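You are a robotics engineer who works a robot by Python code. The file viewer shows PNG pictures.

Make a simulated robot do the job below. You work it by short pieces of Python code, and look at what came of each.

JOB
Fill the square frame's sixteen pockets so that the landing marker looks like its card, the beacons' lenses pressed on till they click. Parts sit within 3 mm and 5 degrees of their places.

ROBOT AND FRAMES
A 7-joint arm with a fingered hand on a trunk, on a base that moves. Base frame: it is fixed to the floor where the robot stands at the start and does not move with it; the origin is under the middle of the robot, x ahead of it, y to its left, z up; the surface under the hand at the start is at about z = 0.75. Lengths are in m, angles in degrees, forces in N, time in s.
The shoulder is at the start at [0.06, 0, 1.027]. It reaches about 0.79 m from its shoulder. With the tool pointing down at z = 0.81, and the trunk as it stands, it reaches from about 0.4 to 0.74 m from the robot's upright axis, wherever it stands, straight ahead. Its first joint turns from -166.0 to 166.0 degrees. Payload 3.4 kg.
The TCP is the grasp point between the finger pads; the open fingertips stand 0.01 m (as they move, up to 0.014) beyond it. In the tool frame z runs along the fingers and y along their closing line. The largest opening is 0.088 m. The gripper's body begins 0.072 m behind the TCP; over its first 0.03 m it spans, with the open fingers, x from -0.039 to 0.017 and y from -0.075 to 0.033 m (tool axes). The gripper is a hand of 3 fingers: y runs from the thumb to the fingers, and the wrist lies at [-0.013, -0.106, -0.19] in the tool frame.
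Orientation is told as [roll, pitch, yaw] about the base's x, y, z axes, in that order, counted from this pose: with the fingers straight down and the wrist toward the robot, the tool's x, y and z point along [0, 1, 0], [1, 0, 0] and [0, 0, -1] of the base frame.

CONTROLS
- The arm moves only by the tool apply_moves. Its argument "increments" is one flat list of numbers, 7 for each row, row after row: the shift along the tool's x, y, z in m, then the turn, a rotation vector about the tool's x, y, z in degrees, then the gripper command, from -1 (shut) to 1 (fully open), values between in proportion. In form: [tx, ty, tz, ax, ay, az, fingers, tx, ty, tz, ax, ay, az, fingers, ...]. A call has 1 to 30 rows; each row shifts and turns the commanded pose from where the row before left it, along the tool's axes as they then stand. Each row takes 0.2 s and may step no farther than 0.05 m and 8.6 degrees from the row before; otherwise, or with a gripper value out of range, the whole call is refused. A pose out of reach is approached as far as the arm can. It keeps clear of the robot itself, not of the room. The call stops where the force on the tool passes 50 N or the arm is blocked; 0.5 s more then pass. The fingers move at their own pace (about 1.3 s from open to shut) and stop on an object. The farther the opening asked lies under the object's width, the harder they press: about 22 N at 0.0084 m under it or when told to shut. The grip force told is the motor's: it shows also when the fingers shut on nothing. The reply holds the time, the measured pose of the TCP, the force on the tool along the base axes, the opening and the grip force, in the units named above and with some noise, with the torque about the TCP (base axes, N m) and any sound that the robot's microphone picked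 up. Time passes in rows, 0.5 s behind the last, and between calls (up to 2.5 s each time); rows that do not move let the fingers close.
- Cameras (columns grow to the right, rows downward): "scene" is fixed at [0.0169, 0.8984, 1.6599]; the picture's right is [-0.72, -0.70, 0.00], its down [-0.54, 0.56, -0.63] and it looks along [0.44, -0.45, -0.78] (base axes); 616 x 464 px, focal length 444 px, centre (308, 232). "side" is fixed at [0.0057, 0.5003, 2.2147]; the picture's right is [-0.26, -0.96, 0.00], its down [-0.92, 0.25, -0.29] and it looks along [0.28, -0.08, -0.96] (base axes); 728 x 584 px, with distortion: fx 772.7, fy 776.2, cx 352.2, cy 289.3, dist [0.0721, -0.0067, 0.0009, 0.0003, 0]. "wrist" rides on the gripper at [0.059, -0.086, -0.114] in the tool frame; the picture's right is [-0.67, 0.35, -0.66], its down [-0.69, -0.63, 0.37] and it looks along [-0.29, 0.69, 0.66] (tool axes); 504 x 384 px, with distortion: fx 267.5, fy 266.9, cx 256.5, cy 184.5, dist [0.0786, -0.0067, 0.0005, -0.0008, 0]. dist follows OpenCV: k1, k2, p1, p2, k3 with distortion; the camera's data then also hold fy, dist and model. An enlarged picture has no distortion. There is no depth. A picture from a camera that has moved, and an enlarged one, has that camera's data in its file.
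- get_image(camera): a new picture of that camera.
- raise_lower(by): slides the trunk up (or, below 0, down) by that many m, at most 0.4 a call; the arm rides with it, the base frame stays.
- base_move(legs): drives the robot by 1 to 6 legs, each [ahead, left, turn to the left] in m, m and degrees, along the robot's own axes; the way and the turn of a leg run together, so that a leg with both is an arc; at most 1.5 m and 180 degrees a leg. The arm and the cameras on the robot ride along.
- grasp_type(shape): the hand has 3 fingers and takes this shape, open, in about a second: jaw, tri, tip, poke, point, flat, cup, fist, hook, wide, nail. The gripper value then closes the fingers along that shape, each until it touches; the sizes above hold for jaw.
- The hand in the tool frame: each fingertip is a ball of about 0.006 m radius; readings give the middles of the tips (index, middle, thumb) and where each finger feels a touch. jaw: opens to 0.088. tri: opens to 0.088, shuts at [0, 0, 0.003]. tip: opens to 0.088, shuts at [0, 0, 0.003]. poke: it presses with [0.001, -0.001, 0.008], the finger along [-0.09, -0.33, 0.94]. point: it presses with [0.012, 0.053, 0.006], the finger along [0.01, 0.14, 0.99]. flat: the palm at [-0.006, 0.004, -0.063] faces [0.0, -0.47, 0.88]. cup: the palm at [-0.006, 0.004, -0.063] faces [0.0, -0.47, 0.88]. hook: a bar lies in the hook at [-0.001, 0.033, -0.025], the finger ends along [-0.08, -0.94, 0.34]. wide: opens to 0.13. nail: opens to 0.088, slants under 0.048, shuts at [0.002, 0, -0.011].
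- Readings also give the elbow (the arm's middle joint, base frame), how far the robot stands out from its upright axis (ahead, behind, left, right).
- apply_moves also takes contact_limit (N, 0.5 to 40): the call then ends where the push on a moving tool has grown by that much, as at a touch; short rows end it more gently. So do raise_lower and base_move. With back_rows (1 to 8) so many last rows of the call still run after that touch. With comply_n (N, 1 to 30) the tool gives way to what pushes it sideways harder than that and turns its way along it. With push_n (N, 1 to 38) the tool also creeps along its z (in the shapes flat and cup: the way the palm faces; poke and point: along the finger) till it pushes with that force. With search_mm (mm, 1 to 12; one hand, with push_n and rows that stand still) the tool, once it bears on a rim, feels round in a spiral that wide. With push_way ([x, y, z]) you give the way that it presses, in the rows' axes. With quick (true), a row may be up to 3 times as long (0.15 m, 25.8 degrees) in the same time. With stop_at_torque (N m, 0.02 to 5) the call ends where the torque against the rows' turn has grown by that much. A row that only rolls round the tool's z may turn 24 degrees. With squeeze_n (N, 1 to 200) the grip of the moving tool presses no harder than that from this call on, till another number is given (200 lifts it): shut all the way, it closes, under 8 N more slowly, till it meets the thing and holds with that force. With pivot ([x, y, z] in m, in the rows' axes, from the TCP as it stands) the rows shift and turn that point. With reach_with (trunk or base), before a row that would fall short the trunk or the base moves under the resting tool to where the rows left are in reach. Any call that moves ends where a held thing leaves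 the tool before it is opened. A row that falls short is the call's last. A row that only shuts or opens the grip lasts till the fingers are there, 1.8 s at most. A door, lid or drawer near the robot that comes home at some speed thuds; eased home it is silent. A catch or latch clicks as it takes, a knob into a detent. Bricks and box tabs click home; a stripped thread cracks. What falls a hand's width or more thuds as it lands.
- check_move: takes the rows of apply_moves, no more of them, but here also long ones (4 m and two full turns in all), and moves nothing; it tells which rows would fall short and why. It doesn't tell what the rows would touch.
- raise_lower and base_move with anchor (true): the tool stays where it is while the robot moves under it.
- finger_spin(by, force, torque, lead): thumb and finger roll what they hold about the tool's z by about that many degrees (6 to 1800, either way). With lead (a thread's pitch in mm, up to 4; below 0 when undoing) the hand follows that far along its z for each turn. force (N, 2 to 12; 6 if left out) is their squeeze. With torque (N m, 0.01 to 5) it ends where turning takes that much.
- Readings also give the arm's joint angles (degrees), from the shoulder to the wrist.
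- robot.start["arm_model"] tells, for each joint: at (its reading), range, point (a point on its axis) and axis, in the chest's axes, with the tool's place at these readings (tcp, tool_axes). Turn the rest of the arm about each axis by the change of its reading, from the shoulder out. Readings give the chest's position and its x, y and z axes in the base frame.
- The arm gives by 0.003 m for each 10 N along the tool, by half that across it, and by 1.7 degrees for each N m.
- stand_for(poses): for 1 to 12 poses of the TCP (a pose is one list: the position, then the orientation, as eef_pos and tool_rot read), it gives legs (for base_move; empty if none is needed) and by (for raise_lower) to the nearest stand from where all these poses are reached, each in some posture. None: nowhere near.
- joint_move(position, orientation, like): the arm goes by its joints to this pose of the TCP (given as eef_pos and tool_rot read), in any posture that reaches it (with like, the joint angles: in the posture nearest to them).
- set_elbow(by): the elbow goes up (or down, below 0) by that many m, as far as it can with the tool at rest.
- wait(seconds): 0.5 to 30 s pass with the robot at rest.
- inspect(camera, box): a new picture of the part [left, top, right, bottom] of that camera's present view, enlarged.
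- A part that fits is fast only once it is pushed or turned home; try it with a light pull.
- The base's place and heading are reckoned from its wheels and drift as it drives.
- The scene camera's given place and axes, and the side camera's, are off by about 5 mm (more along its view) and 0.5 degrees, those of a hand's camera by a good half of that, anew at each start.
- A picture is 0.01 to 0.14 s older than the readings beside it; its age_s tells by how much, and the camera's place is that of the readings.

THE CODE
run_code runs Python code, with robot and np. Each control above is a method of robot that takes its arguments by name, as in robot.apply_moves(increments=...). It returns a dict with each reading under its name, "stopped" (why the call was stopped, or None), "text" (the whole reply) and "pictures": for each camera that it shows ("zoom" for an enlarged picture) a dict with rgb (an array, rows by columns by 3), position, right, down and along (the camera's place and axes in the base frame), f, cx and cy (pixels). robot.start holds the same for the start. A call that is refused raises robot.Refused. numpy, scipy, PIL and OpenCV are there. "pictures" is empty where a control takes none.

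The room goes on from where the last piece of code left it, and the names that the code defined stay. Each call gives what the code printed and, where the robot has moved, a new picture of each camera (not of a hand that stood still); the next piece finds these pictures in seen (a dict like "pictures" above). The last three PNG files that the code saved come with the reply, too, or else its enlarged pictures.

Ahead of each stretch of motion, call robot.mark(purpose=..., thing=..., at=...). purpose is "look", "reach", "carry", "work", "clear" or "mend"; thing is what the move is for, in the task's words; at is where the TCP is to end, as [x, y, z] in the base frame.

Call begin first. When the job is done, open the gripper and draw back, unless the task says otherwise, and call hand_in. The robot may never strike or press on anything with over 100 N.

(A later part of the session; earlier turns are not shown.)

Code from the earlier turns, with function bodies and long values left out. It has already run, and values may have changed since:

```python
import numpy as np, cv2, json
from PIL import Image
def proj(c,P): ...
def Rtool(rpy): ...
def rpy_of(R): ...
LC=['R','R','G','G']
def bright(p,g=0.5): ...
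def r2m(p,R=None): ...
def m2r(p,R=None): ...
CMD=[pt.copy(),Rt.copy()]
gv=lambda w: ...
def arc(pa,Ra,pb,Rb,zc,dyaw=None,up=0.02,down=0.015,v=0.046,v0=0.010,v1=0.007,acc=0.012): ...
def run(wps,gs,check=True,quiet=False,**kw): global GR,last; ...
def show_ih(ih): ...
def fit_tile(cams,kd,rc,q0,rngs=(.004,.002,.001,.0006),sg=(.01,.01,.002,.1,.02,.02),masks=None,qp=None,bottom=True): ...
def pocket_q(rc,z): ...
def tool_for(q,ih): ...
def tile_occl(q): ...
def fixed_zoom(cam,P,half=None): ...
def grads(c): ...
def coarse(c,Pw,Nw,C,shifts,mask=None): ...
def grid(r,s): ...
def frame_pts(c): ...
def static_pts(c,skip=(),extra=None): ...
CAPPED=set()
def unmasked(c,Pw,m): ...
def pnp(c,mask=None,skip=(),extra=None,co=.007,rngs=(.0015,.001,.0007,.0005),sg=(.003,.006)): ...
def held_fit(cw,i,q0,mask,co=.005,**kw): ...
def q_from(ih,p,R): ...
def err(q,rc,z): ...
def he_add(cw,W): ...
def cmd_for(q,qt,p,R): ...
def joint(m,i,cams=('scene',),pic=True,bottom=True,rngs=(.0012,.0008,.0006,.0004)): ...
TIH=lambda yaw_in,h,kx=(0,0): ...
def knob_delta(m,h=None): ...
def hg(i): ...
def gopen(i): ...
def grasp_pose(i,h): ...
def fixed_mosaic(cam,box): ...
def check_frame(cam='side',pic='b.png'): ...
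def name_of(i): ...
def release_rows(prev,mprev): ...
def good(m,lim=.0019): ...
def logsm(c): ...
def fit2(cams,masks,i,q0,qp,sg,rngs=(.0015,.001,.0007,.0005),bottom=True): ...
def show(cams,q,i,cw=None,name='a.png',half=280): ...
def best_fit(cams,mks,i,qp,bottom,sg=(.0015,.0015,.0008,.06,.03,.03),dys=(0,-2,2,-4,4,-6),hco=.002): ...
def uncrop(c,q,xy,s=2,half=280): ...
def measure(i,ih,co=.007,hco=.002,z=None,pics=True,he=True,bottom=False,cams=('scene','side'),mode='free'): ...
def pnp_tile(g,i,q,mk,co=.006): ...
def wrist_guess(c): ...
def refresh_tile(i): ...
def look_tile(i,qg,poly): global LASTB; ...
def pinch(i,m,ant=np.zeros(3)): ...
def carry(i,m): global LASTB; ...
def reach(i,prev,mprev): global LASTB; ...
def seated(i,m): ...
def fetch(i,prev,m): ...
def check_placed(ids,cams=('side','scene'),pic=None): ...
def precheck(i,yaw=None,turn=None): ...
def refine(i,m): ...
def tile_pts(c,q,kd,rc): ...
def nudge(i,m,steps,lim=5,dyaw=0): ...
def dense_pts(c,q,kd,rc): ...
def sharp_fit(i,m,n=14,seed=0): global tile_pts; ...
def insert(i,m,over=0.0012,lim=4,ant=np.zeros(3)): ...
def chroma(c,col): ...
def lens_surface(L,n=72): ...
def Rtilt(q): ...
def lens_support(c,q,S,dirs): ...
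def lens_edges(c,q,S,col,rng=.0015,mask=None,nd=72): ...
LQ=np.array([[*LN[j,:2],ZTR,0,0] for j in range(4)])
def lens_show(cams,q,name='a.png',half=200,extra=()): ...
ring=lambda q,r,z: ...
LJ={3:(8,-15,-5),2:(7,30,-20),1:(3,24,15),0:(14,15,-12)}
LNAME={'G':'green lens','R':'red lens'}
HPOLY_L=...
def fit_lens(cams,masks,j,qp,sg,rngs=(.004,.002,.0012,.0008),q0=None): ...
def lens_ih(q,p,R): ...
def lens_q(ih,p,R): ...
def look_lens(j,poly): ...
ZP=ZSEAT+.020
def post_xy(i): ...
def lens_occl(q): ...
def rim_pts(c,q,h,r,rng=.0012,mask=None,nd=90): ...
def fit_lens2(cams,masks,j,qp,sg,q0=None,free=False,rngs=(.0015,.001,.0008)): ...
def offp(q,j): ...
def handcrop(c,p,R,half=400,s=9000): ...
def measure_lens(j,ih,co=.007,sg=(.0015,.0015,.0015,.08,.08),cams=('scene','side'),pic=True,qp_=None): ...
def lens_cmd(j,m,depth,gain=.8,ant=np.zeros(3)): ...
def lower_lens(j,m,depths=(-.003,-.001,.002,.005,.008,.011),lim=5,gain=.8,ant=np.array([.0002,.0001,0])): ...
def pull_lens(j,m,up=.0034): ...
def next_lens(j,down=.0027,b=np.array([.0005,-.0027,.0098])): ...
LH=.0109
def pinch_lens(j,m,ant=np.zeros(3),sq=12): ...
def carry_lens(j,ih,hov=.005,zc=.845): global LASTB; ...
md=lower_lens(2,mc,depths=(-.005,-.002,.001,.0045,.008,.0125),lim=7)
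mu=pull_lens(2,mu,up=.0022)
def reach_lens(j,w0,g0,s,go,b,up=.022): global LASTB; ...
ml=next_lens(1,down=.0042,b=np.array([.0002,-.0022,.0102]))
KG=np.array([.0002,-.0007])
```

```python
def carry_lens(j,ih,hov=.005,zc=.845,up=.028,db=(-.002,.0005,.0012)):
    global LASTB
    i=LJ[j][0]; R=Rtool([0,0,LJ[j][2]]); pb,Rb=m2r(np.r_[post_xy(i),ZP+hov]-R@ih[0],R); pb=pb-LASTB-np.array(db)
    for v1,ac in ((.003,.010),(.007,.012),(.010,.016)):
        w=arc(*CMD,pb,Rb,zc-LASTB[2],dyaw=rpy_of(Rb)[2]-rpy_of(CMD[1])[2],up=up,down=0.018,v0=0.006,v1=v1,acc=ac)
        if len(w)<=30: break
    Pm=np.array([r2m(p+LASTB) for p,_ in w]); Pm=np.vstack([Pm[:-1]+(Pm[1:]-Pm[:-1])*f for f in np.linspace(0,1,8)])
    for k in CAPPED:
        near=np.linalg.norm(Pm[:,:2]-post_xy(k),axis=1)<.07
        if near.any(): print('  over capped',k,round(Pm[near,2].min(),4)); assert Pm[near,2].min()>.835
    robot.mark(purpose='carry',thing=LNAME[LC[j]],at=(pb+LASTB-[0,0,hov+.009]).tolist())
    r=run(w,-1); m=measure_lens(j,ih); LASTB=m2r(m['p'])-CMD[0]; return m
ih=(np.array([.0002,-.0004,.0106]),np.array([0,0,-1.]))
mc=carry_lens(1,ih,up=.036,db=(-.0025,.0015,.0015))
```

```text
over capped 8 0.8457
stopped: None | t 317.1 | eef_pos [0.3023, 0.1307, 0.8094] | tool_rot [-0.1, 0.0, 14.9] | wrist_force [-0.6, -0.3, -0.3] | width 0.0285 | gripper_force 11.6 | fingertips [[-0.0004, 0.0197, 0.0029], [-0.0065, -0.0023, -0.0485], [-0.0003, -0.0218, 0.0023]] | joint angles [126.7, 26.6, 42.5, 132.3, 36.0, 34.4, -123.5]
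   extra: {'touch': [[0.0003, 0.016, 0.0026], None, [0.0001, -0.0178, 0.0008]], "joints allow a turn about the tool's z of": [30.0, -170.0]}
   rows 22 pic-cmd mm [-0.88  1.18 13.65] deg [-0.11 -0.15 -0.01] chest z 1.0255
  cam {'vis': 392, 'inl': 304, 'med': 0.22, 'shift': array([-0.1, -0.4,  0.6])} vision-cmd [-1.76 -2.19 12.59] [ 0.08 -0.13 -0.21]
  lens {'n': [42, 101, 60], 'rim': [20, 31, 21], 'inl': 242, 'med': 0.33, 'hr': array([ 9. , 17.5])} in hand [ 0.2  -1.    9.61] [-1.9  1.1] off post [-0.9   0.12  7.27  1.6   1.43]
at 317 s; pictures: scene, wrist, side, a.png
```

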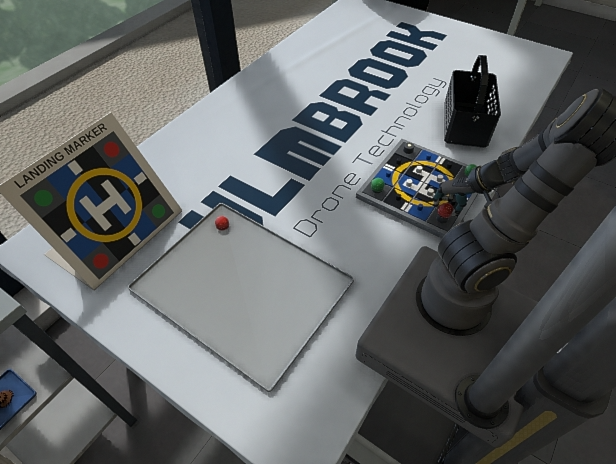

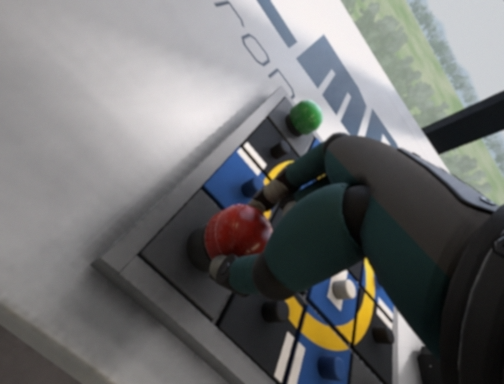

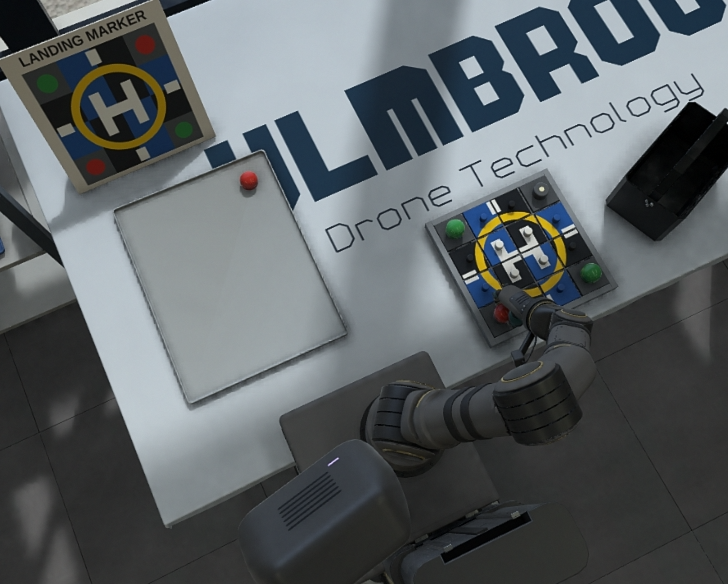

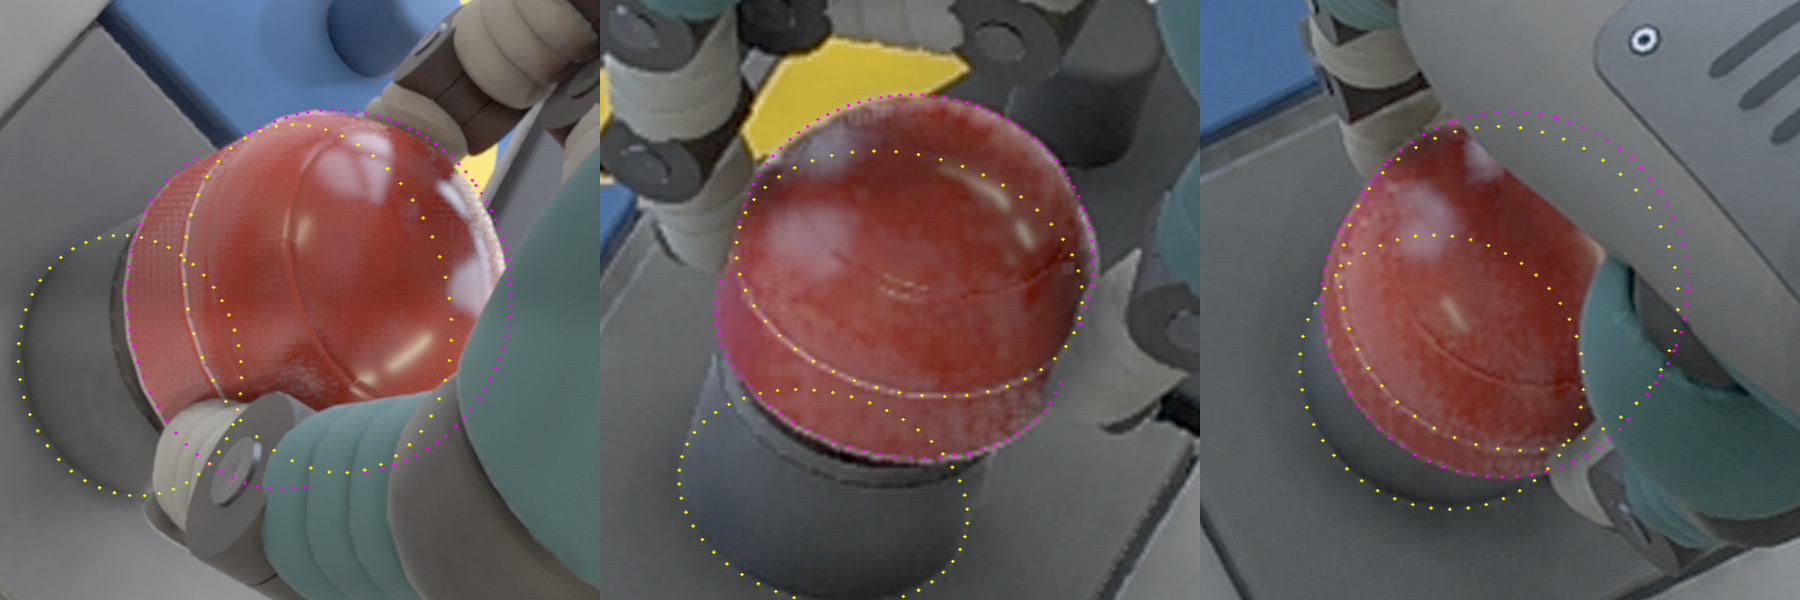

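```python
def debias(m):
    m=dict(m); m['q']=m['q']-np.r_[-.0002,.0003,0,np.radians([1.6,0])]; return m
robot.mark(purpose='work',thing=LNAME['R'],at=(m2r(np.r_[post_xy(3),ZP+.001])).tolist())
md=lower_lens(1,debias(mc),depths=(-.0045,-.002,.001,.0045,.008,.0125),lim=7)
```

```text
stopped: stopped in row 6: the force on the tool changed by as much as was asked; the commanded pose now lies on the row's line, as far along as the tool got | t 319.2 | eef_pos [0.3025, 0.1307, 0.7935] | tool_rot [-0.3, -0.8, 14.9] | wrist_force [-1.5, -0.1, 2.0] | width 0.0284 | gripper_force 11.5 | fingertips [[-0.0004, 0.0197, 0.0029], [-0.0065, -0.0023, -0.0485], [-0.0003, -0.0218, 0.0023]] | joint angles [126.4, 31.0, 41.4, 131.9, 35.7, 31.4, -126.0]
   extra: {'touch': [[0.0005, 0.0158, 0.0021], None, [0.0002, -0.0176, 0.0012]], "joints allow a turn about the tool's z of": [30.0, -170.0], 'heard': 'snap', 'stopped in row 6': "the force on the tool changed by as much as was asked; the commanded pose now lies on the row's line, as far along as the tool got"}
   rows 6 pic-cmd mm [ 1.19  2.35 17.  ] deg [-0.14  0.26 -0.01] chest z 1.0254
  cam {'vis': 368, 'inl': 311, 'med': 0.22, 'shift': array([-0.6, -0.4, -0.2])} vision-cmd [-1.26 -1.68 15.47] [ 0.04  0.23 -0.24]
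  lens {'n': [42, 107, 59], 'rim': [22, 32, 21], 'inl': 245, 'med': 0.41, 'hr': array([ 9. , 17.5])} in hand [ 0.16 -1.16  9.13] [-1.9  1.5] off post [-0.11  0.63 -9.14  1.5   0.99]
at 319 s; pictures: scene, wrist, side, a.png
```

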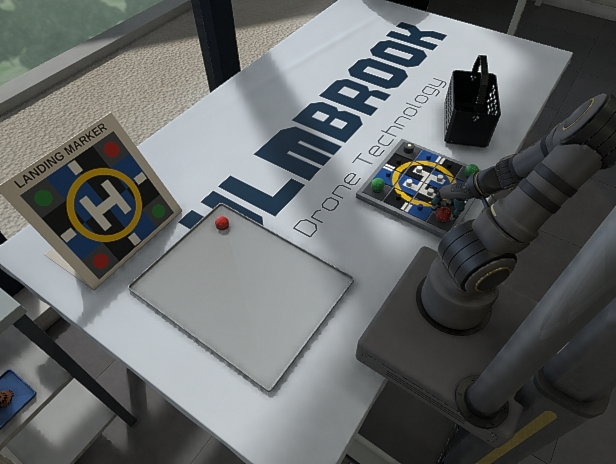

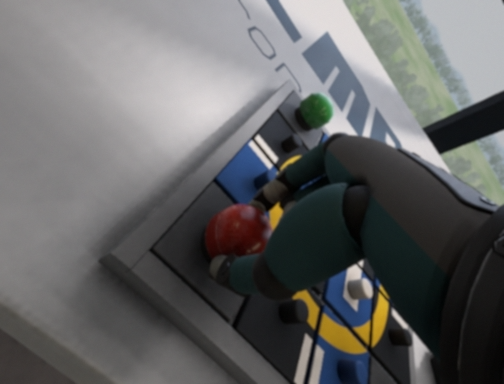

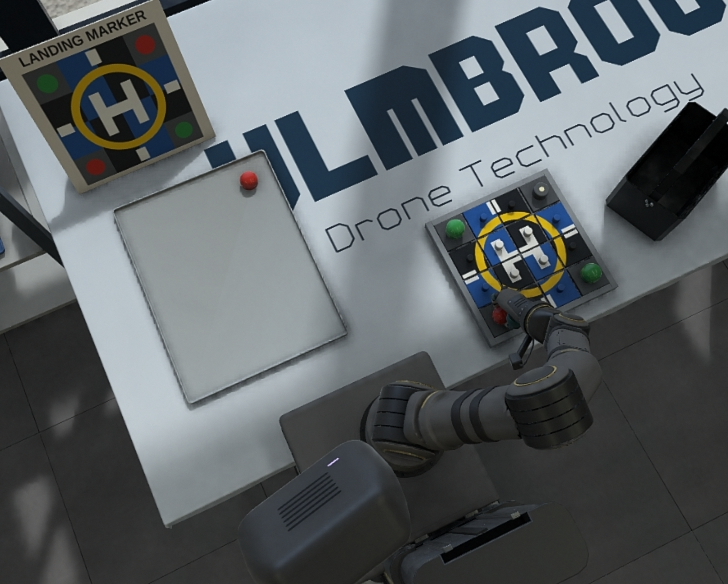

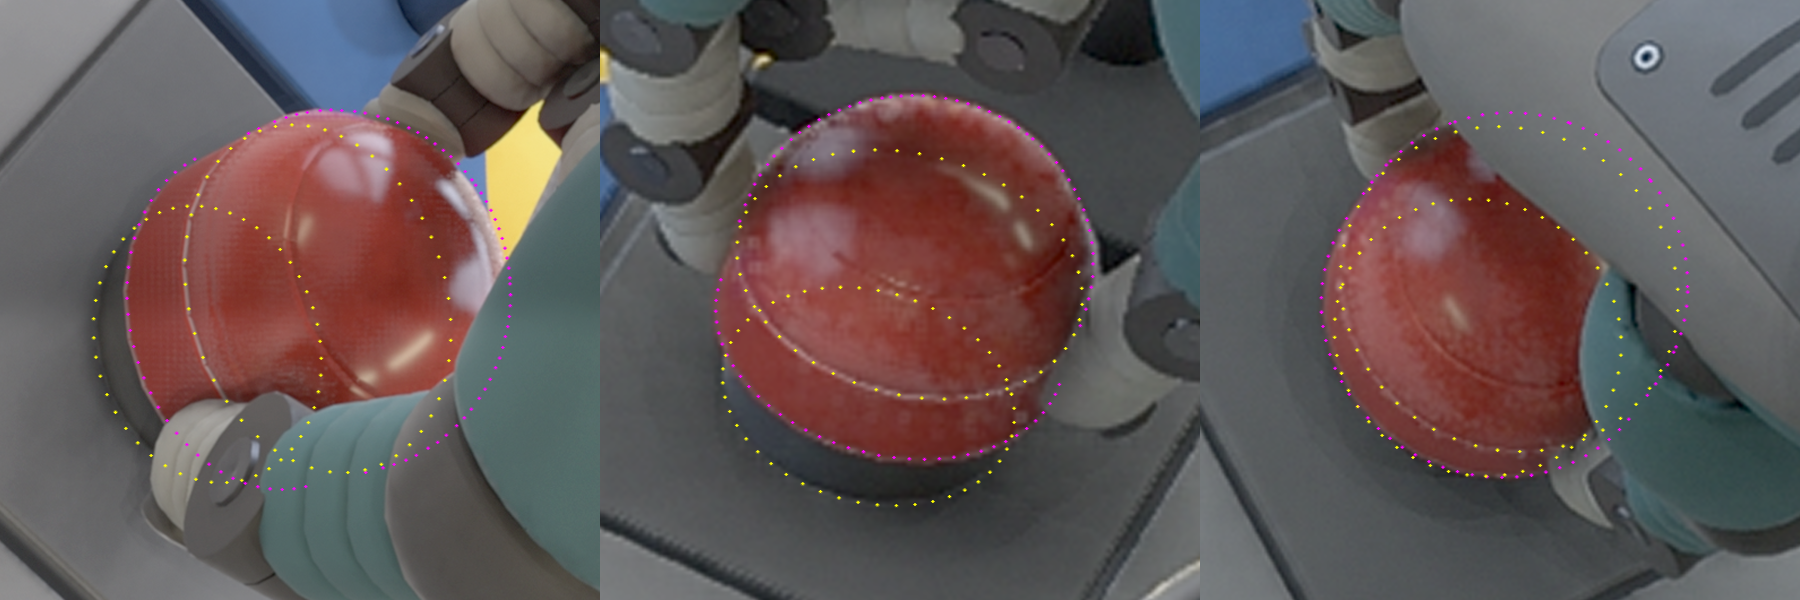

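```python
mu=pull_lens(1,md,up=.0038)
```

```text
stopped: None | t 319.9 | eef_pos [0.3038, 0.1315, 0.7955] | tool_rot [-0.3, -0.8, 14.9] | wrist_force [-1.1, 0.2, -0.5] | width 0.0282 | gripper_force 11.8 | fingertips [[-0.0004, 0.0197, 0.0029], [-0.0065, -0.0023, -0.0485], [-0.0003, -0.0218, 0.0023]] | joint angles [126.5, 30.4, 41.6, 132.0, 35.8, 31.8, -125.7]
   extra: {'touch': [[-0.0001, 0.0158, 0.0017], None, [-0.0003, -0.0182, 0.0005]], "joints allow a turn about the tool's z of": [30.0, -170.0]}
   rows 1 pic-cmd mm [ 0.73  0.3  13.01] deg [-0.02  0.22 -0.06] chest z 1.0255
  cam {'vis': 368, 'inl': 312, 'med': 0.22, 'shift': array([-0.6,  0.5, -0.2])} vision-cmd [-0.93 -1.64 11.35] [ 0.03  0.27 -0.26]
  lens {'n': [42, 110, 58], 'rim': [22, 31, 21], 'inl': 249, 'med': 0.41, 'hr': array([ 9. , 17.5])} in hand [ 0.06 -1.19  9.64] [-2.1  1.9] off post [ 0.22  0.56 -7.59  1.52  1.53]
  lens up 1.55 tile from 0 [0.66 0.16 0.93 0.21 0.96 0.97] [54, 45] 87
  lens up 1.55 tile from 1.6 [ 0.56  0.15  1.81  0.15 -0.74  0.69] [58, 45] 99
at 320 s; pictures: scene, wrist, side, a.png
```

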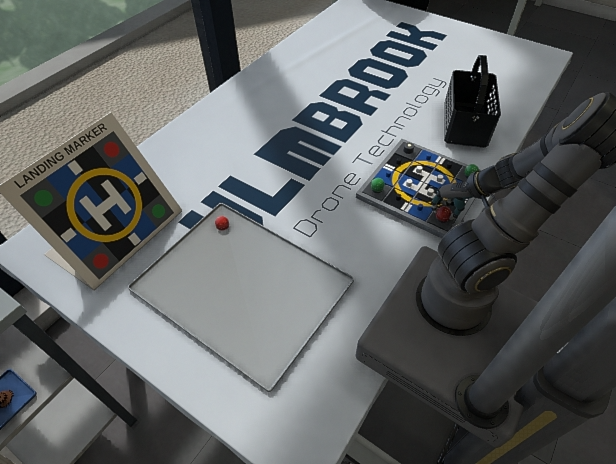

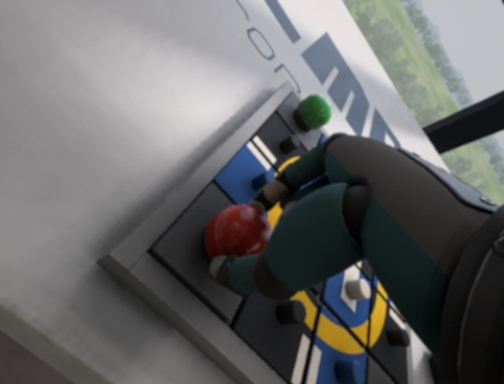

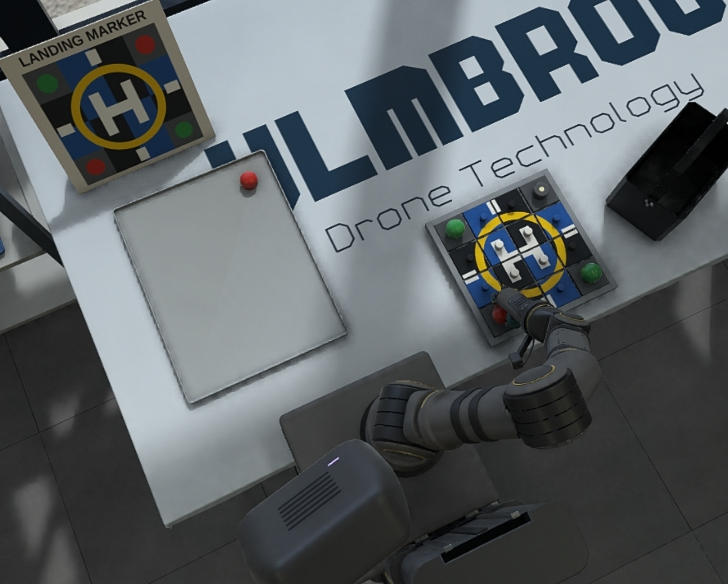

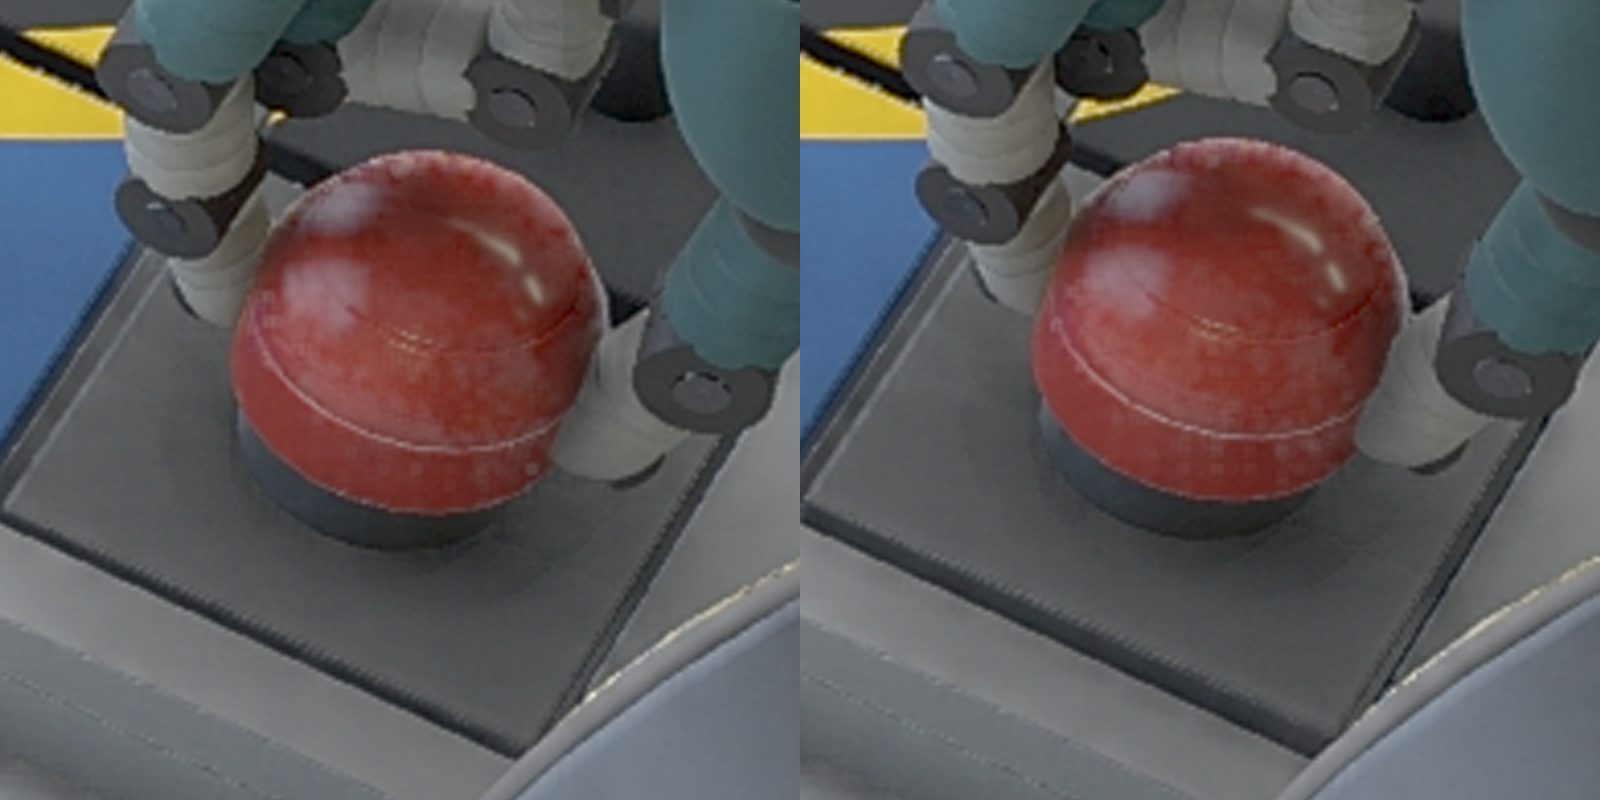

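```python
c=fixed_zoom('side',LQ[0,:3]+[.01,0,0]); c2=fixed_zoom('scene',LQ[0,:3]+[.01,0,0])
R=Rtool([0,0,LJ[0][1]]); an=np.arange(24)/24*2*np.pi
tips=[np.c_[.007*np.cos(an),.007*np.sin(an),0*an]+LQ[0,:3]+R@[0,s*.0335,-.008] for s in(1,-1)]
ims=[]
for cc in (c,c2):
    im=bright(cc,.7).copy()
    for t in tips:
        for u in proj(cc,t): cv2.circle(im,(int(u[0]),int(u[1])),1,(255,0,255),-1)
    ims.append(cv2.resize(im,(900,700),interpolation=cv2.INTER_CUBIC))
Image.fromarray(np.hstack(ims)).save('a.png')
print(fit_lens([c,c2],[None,None],0,LQ[0],(.003,.003,.001,1e-4,1e-4)),LQ[0])
```

```text
(array([0.7021, 0.5264, 0.7532, 0.    , 0.    ]), {'n': [120, 120], 'inl': 224, 'med': 0.3}) [0.7021 0.5264 0.7533 0.     0.    ]
at 320 s; pictures: a.png
```

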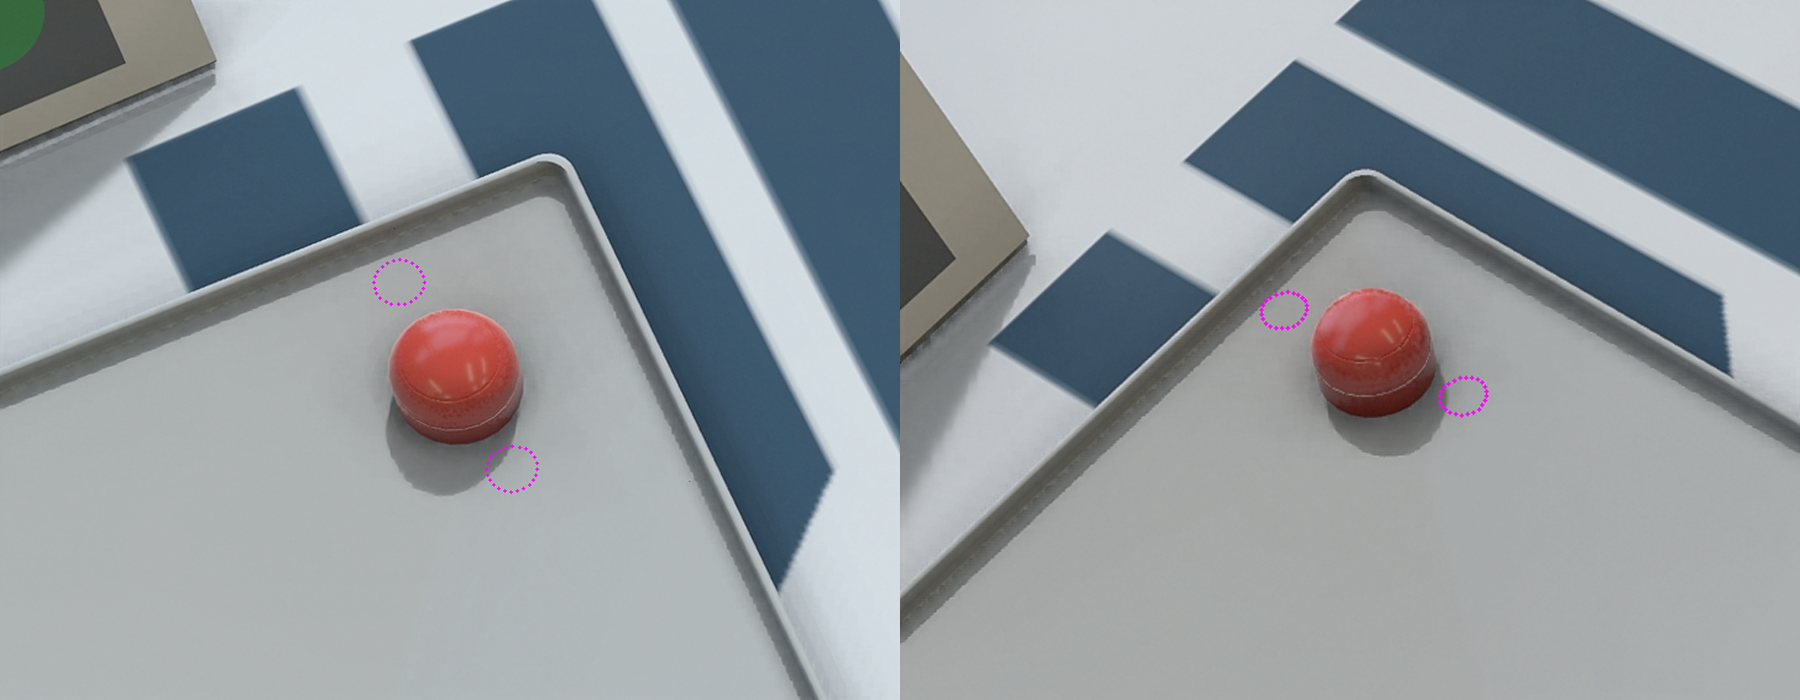

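```python
ml=next_lens(0,down=.0033,b=np.array([-.0005,-.0035,.0103])); check_placed([3])
```

```text
over capped 8 0.8487
  over capped 3 0.8367
rows 23
stopped: None | t 326.4 | eef_pos [0.7085, 0.5348, 0.7695] | tool_rot [0.2, 0.1, 15.1] | wrist_force [0.2, 1.2, -0.1] | width 0.0507 | gripper_force 0.1 | fingertips [[-0.0003, 0.031, 0.0038], [-0.0062, -0.0033, -0.0404], [0.0, -0.0325, 0.0029]] | joint angles [-6.0, 57.0, -3.6, 74.4, 15.6, 12.2, -14.2]
   extra: {"joints allow a turn about the tool's z of": [70.0, -60.0]}
   rows 23 pic-cmd mm [ 1.98  0.31 11.33] deg [0.17 0.15 0.05] chest z 1.0258
  lens {'n': [48], 'inl': 36, 'med': 0.46} seen off [-1.76  1.01 -0.21] in hand [ 0.97 -1.26 15.79] vision-cmd [ 2.08 -3.84 10.69]
  placed 3 (3, 0) [ 0.15  0.4   0.15 -0.06 -2.12 -0.01] [59, 0] 57
at 326 s; pictures: scene, wrist, side, a.png
```

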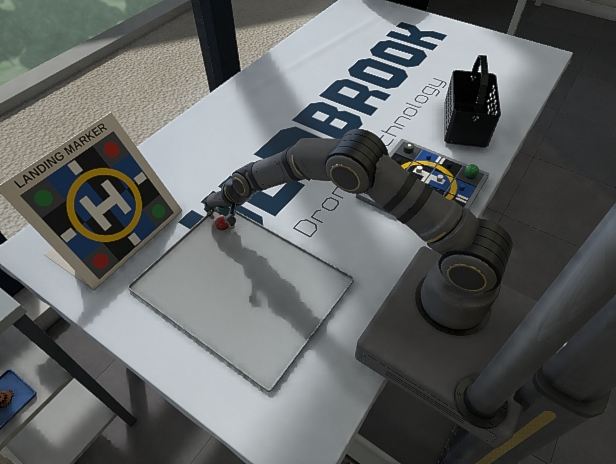

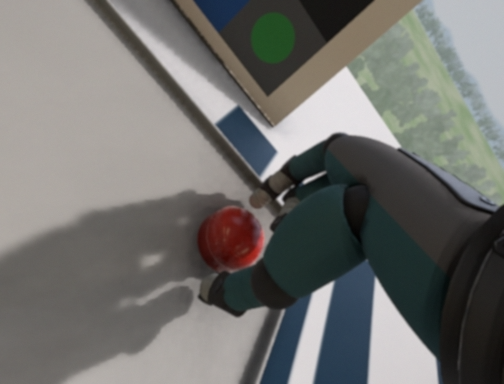

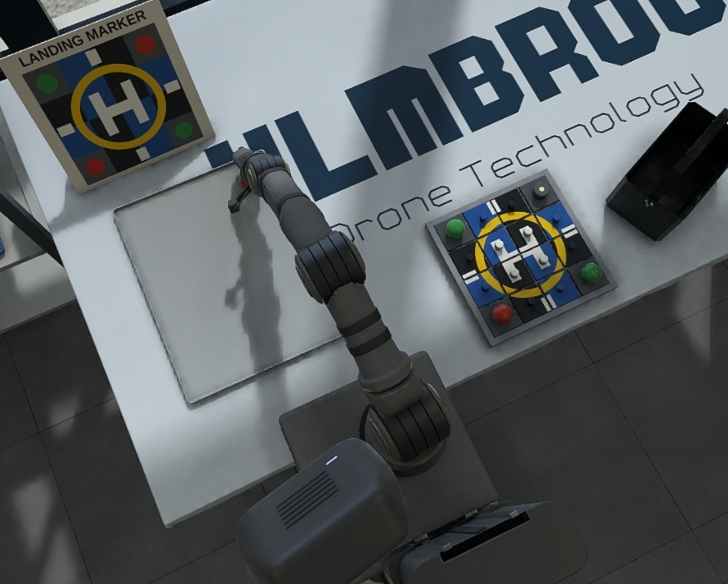

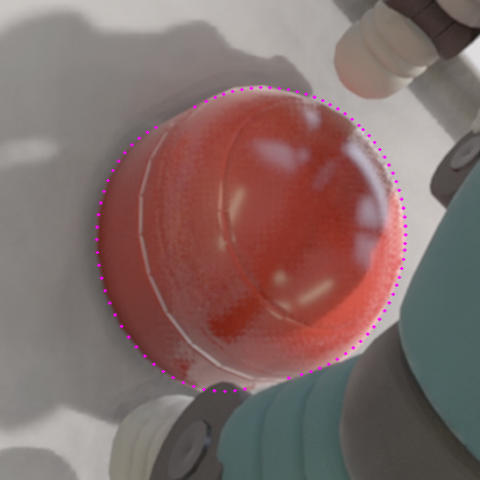

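```python
robot.mark(purpose='reach',thing=LNAME['R'],at=(m2r(LQ[0,:3])+[0,0,LH]).tolist())
mp=pinch_lens(0,ml,ant=CMD[1]@np.array([-.0005,0,0]))
```

```text
stopped: None | t 328.8 | eef_pos [0.7078, 0.5362, 0.7655] | tool_rot [0.2, 0.1, 15.1] | wrist_force [0.3, -0.7, 0.2] | width 0.0294 | gripper_force 12.0 | fingertips [[0.0006, 0.0191, 0.0026], [-0.0076, -0.0032, -0.0463], [-0.0002, -0.0224, 0.0016]] | joint angles [-6.1, 57.5, -3.4, 74.6, 15.6, 11.5, -14.2]
   extra: {'touch': [[-0.0012, 0.0159, 0.0025], None, [0.0002, -0.0193, 0.0009]], "joints allow a turn about the tool's z of": [70.0, -60.0]}
   rows 3 pic-cmd mm [ 2.13 -1.1  11.11] deg [0.18 0.15 0.02] chest z 1.0258
  pinched {'n': [42], 'rim': [21], 'inl': 56, 'med': 0.35, 'hr': array([ 9. , 17.5])} in hand [ 0.02 -1.02 10.34] [-1.33  1.17]
at 329 s; pictures: scene, wrist, side, a.png
```

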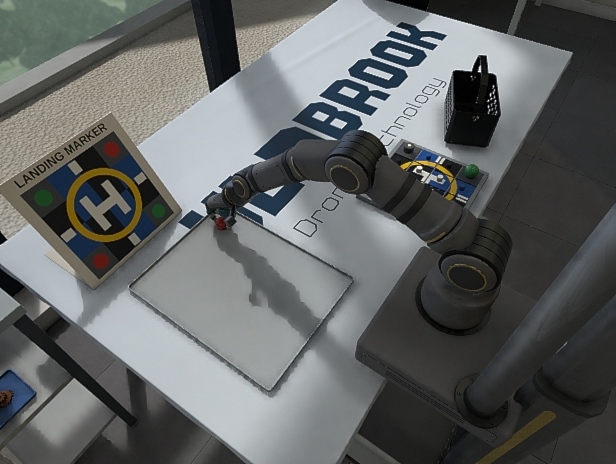

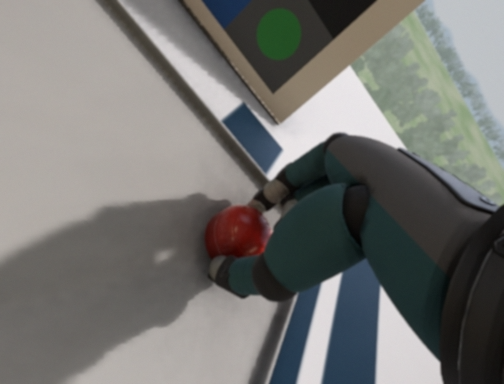

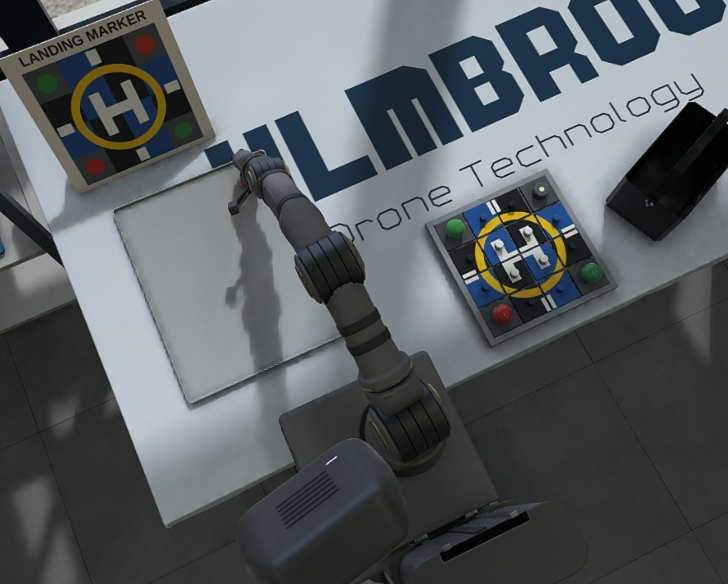

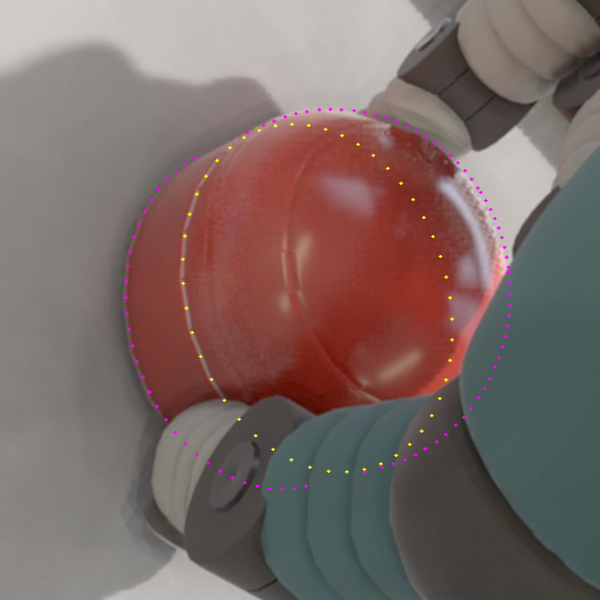

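```python
ih=(np.array([.0001,-.0009,.0098]),np.array([0,0,-1.]))
mc=carry_lens(0,ih,up=.024,db=(-.003,.0015,.0006))
```

```text
stopped: None | t 334.3 | eef_pos [0.5241, -0.0233, 0.8075] | tool_rot [-0.3, 0.5, -12.2] | wrist_force [0.5, 1.1, -0.4] | width 0.029 | gripper_force 12.0 | fingertips [[0.0006, 0.0191, 0.0026], [-0.0064, -0.0019, -0.0482], [-0.0002, -0.0224, 0.0016]] | joint angles [73.9, 51.4, 15.3, 78.4, 29.5, 27.2, -68.8]
   extra: {'touch': [[-0.0014, 0.0158, 0.003], None, [0.001, -0.0191, 0.0013]], "joints allow a turn about the tool's z of": [130.0, -50.0]}
   rows 21 pic-cmd mm [-1.33  0.25 11.72] deg [-0.16  0.48 -0.04] chest z 1.0251
  cam {'vis': 188, 'inl': 148, 'med': 0.15, 'shift': array([-1.5, -0.6, -0. ])} vision-cmd [-3.72 -2.7  10.93] [-0.06  0.13 -0.2 ]
  lens {'n': [42, 71, 57], 'rim': [22, 18, 22], 'inl': 200, 'med': 0.36, 'hr': array([ 9. , 17.5])} in hand [ 0.01 -0.95 10.25] [-1.8  1.6] off post [-2.9  -0.45  4.2   2.02  1.32]
at 334 s; pictures: scene, wrist, side, a.png
```

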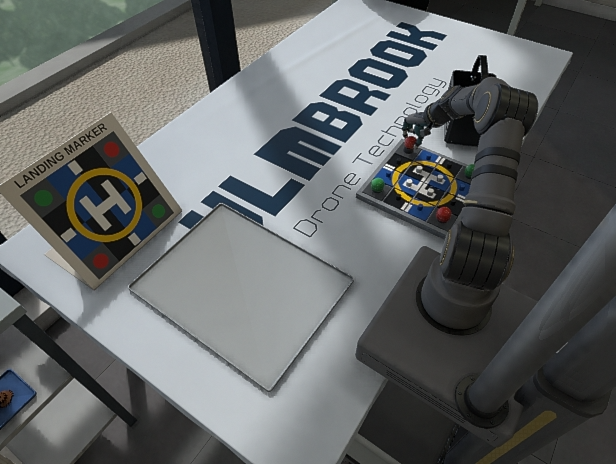

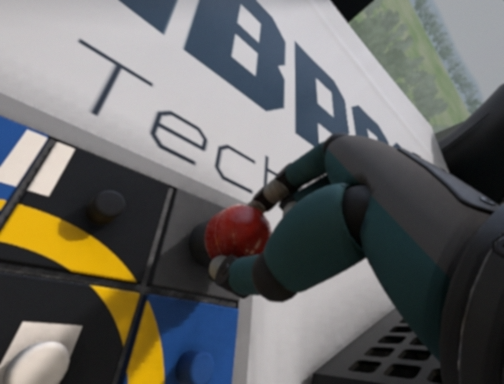

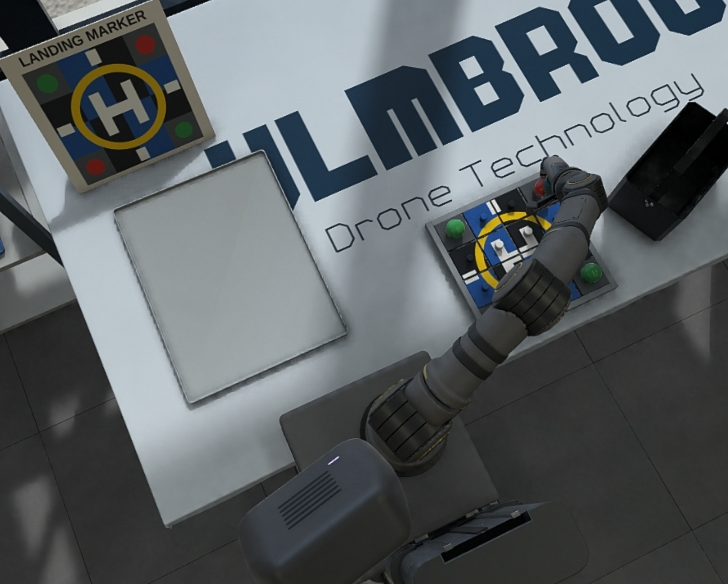

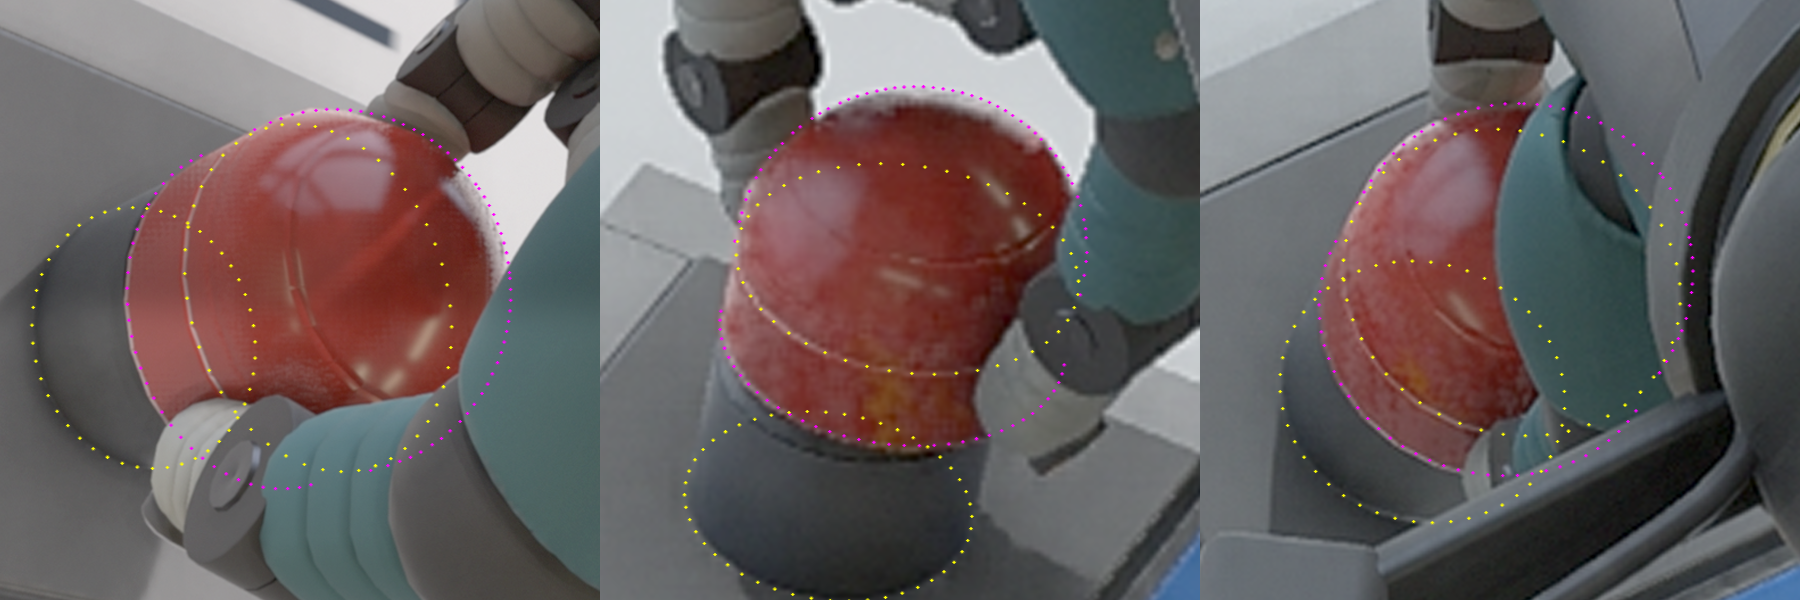

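```python
robot.mark(purpose='work',thing=LNAME['R'],at=(m2r(np.r_[post_xy(14),ZP+.001])).tolist())
md=lower_lens(0,debias(mc),depths=(-.0036,-.0018,.001,.0045,.008,.0125),lim=7)
```

```text
stopped: None | t 336.1 | eef_pos [0.5265, -0.0234, 0.7931] | tool_rot [-0.4, -1.0, -12.1] | wrist_force [-1.0, -0.4, 2.7] | width 0.0291 | gripper_force 11.7 | fingertips [[0.0006, 0.0191, 0.0026], [-0.0064, -0.0019, -0.0482], [-0.0002, -0.0224, 0.0016]] | joint angles [75.4, 53.7, 17.5, 78.6, 30.4, 24.5, -71.6]
   extra: {'touch': [[-0.0008, 0.0159, 0.0032], None, [0.001, -0.0186, 0.0015]], "joints allow a turn about the tool's z of": [130.0, -50.0], 'heard': 'snap'}
   rows 6 pic-cmd mm [-1.33 -1.72 14.61] deg [-0.29  0.36 -0.14] chest z 1.0252
  cam {'vis': 182, 'inl': 159, 'med': 0.13, 'shift': array([-0.7,  0.7,  0.5])} vision-cmd [-2.67 -2.64 14.07] [-0.13 -0.07 -0.25]
  lens {'n': [42, 69, 59], 'rim': [22, 23, 19], 'inl': 210, 'med': 0.4, 'hr': array([ 9. , 17.5])} in hand [-0.13 -0.9  10.27] [-2.4  1.8] off post [ 0.71  0.11 -9.39  2.29  0.1 ]
at 336 s; pictures: scene, wrist, side, a.png
```

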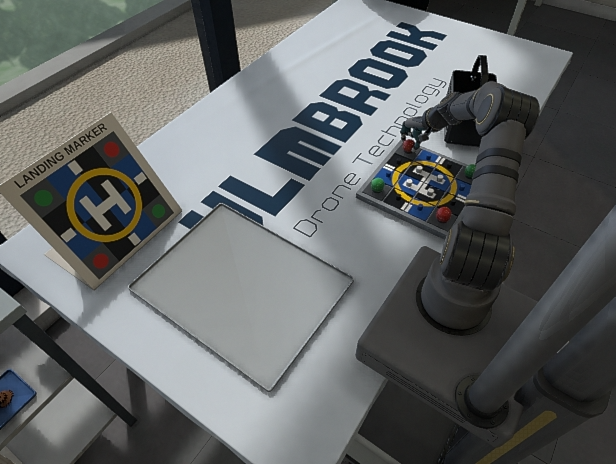

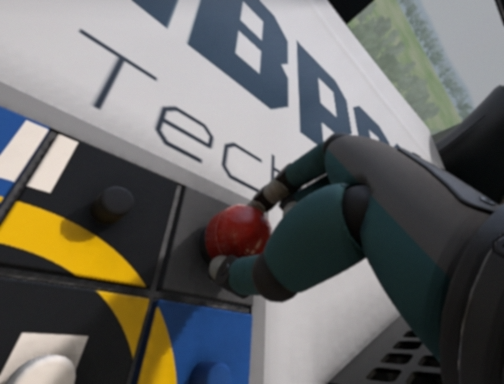

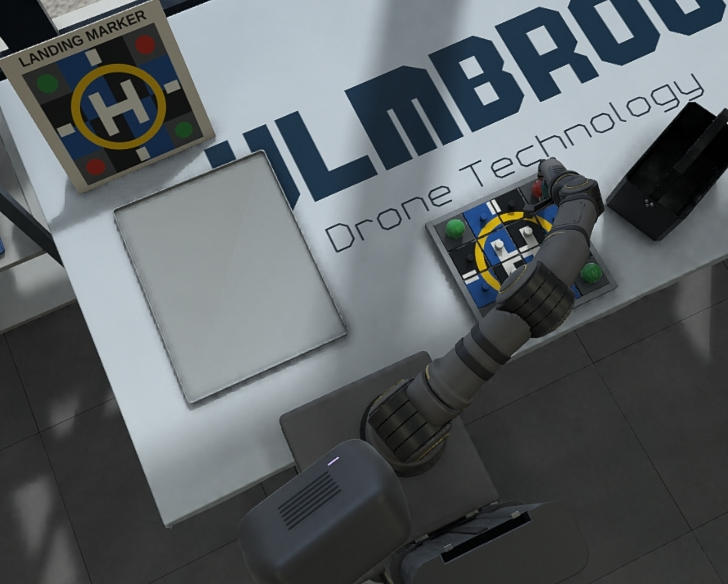

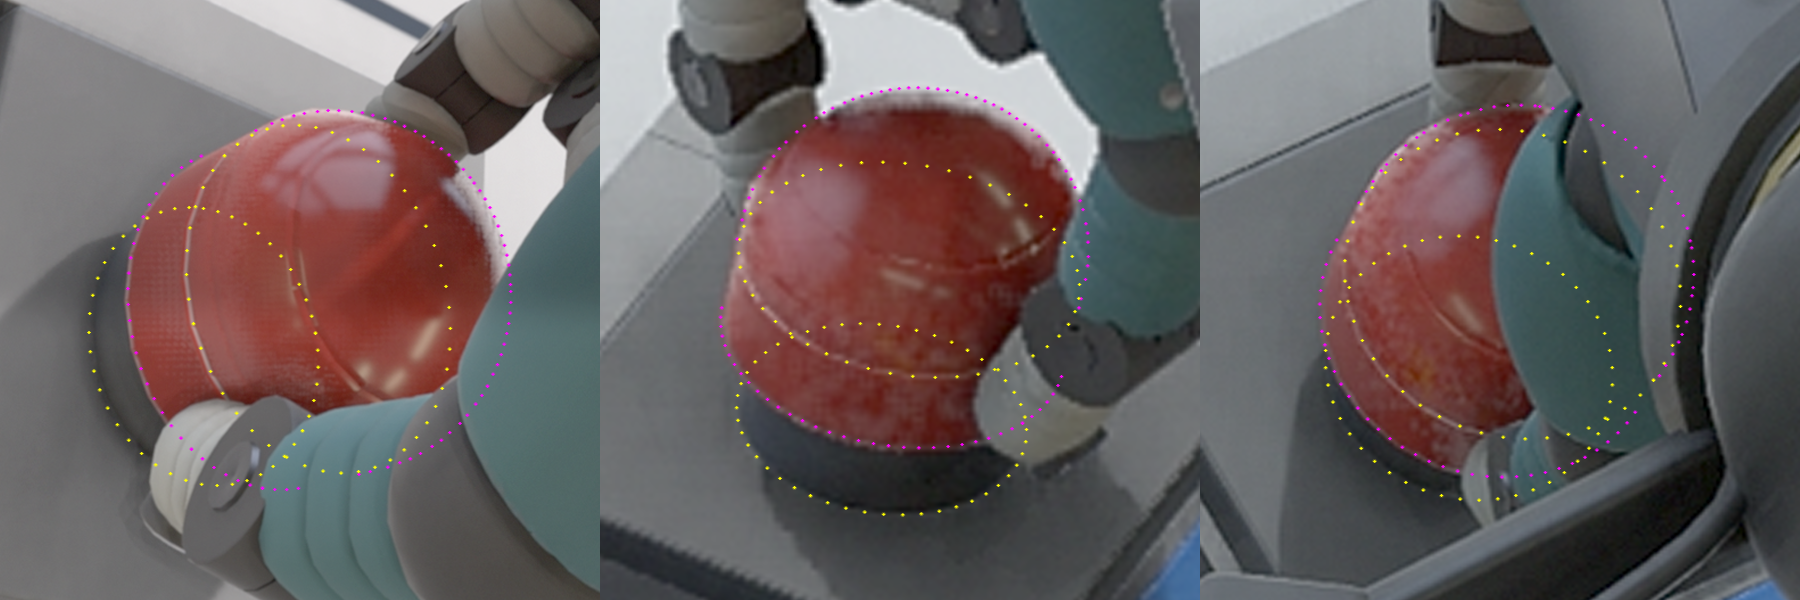

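```python
mu=pull_lens(0,md,up=.0064)
```

```text
stopped: None | t 336.8 | eef_pos [0.5275, -0.0234, 0.7988] | tool_rot [-0.4, -0.9, -12.1] | wrist_force [-1.7, 0.2, -0.2] | width 0.0292 | gripper_force 12.1 | fingertips [[0.0006, 0.0191, 0.0026], [-0.0064, -0.0019, -0.0482], [-0.0002, -0.0224, 0.0016]] | joint angles [75.1, 53.1, 17.1, 78.5, 30.3, 25.1, -71.0]
   extra: {'touch': [[-0.0003, 0.0154, 0.002], None, [0.0009, -0.0189, 0.002]], "joints allow a turn about the tool's z of": [130.0, -50.0]}
   rows 1 pic-cmd mm [-0.66  0.34 12.69] deg [-0.22  0.38 -0.05] chest z 1.025
  cam {'vis': 178, 'inl': 146, 'med': 0.13, 'shift': array([-1. , -0.3, -1.4])} vision-cmd [-2.36 -2.68 10.87] [-0.1   0.01 -0.2 ]
  lens {'n': [42, 71, 58], 'rim': [22, 24, 19], 'inl': 206, 'med': 0.45, 'hr': array([ 9. , 17.5])} in hand [ 0.11 -1.23 10.62] [-3.   2.6] off post [ 0.73  0.37 -6.55  3.02  0.83]
  lens up 2.84 tile from 0 [ 0.14 -0.11  0.39  0.15  0.29 -2.01] [5, 18] 17
  lens up 2.84 tile from 2.8 [ 0.11 -0.46  3.76  0.38  0.27  0.65] [72, 46] 102
at 337 s; pictures: scene, wrist, side, a.png
```

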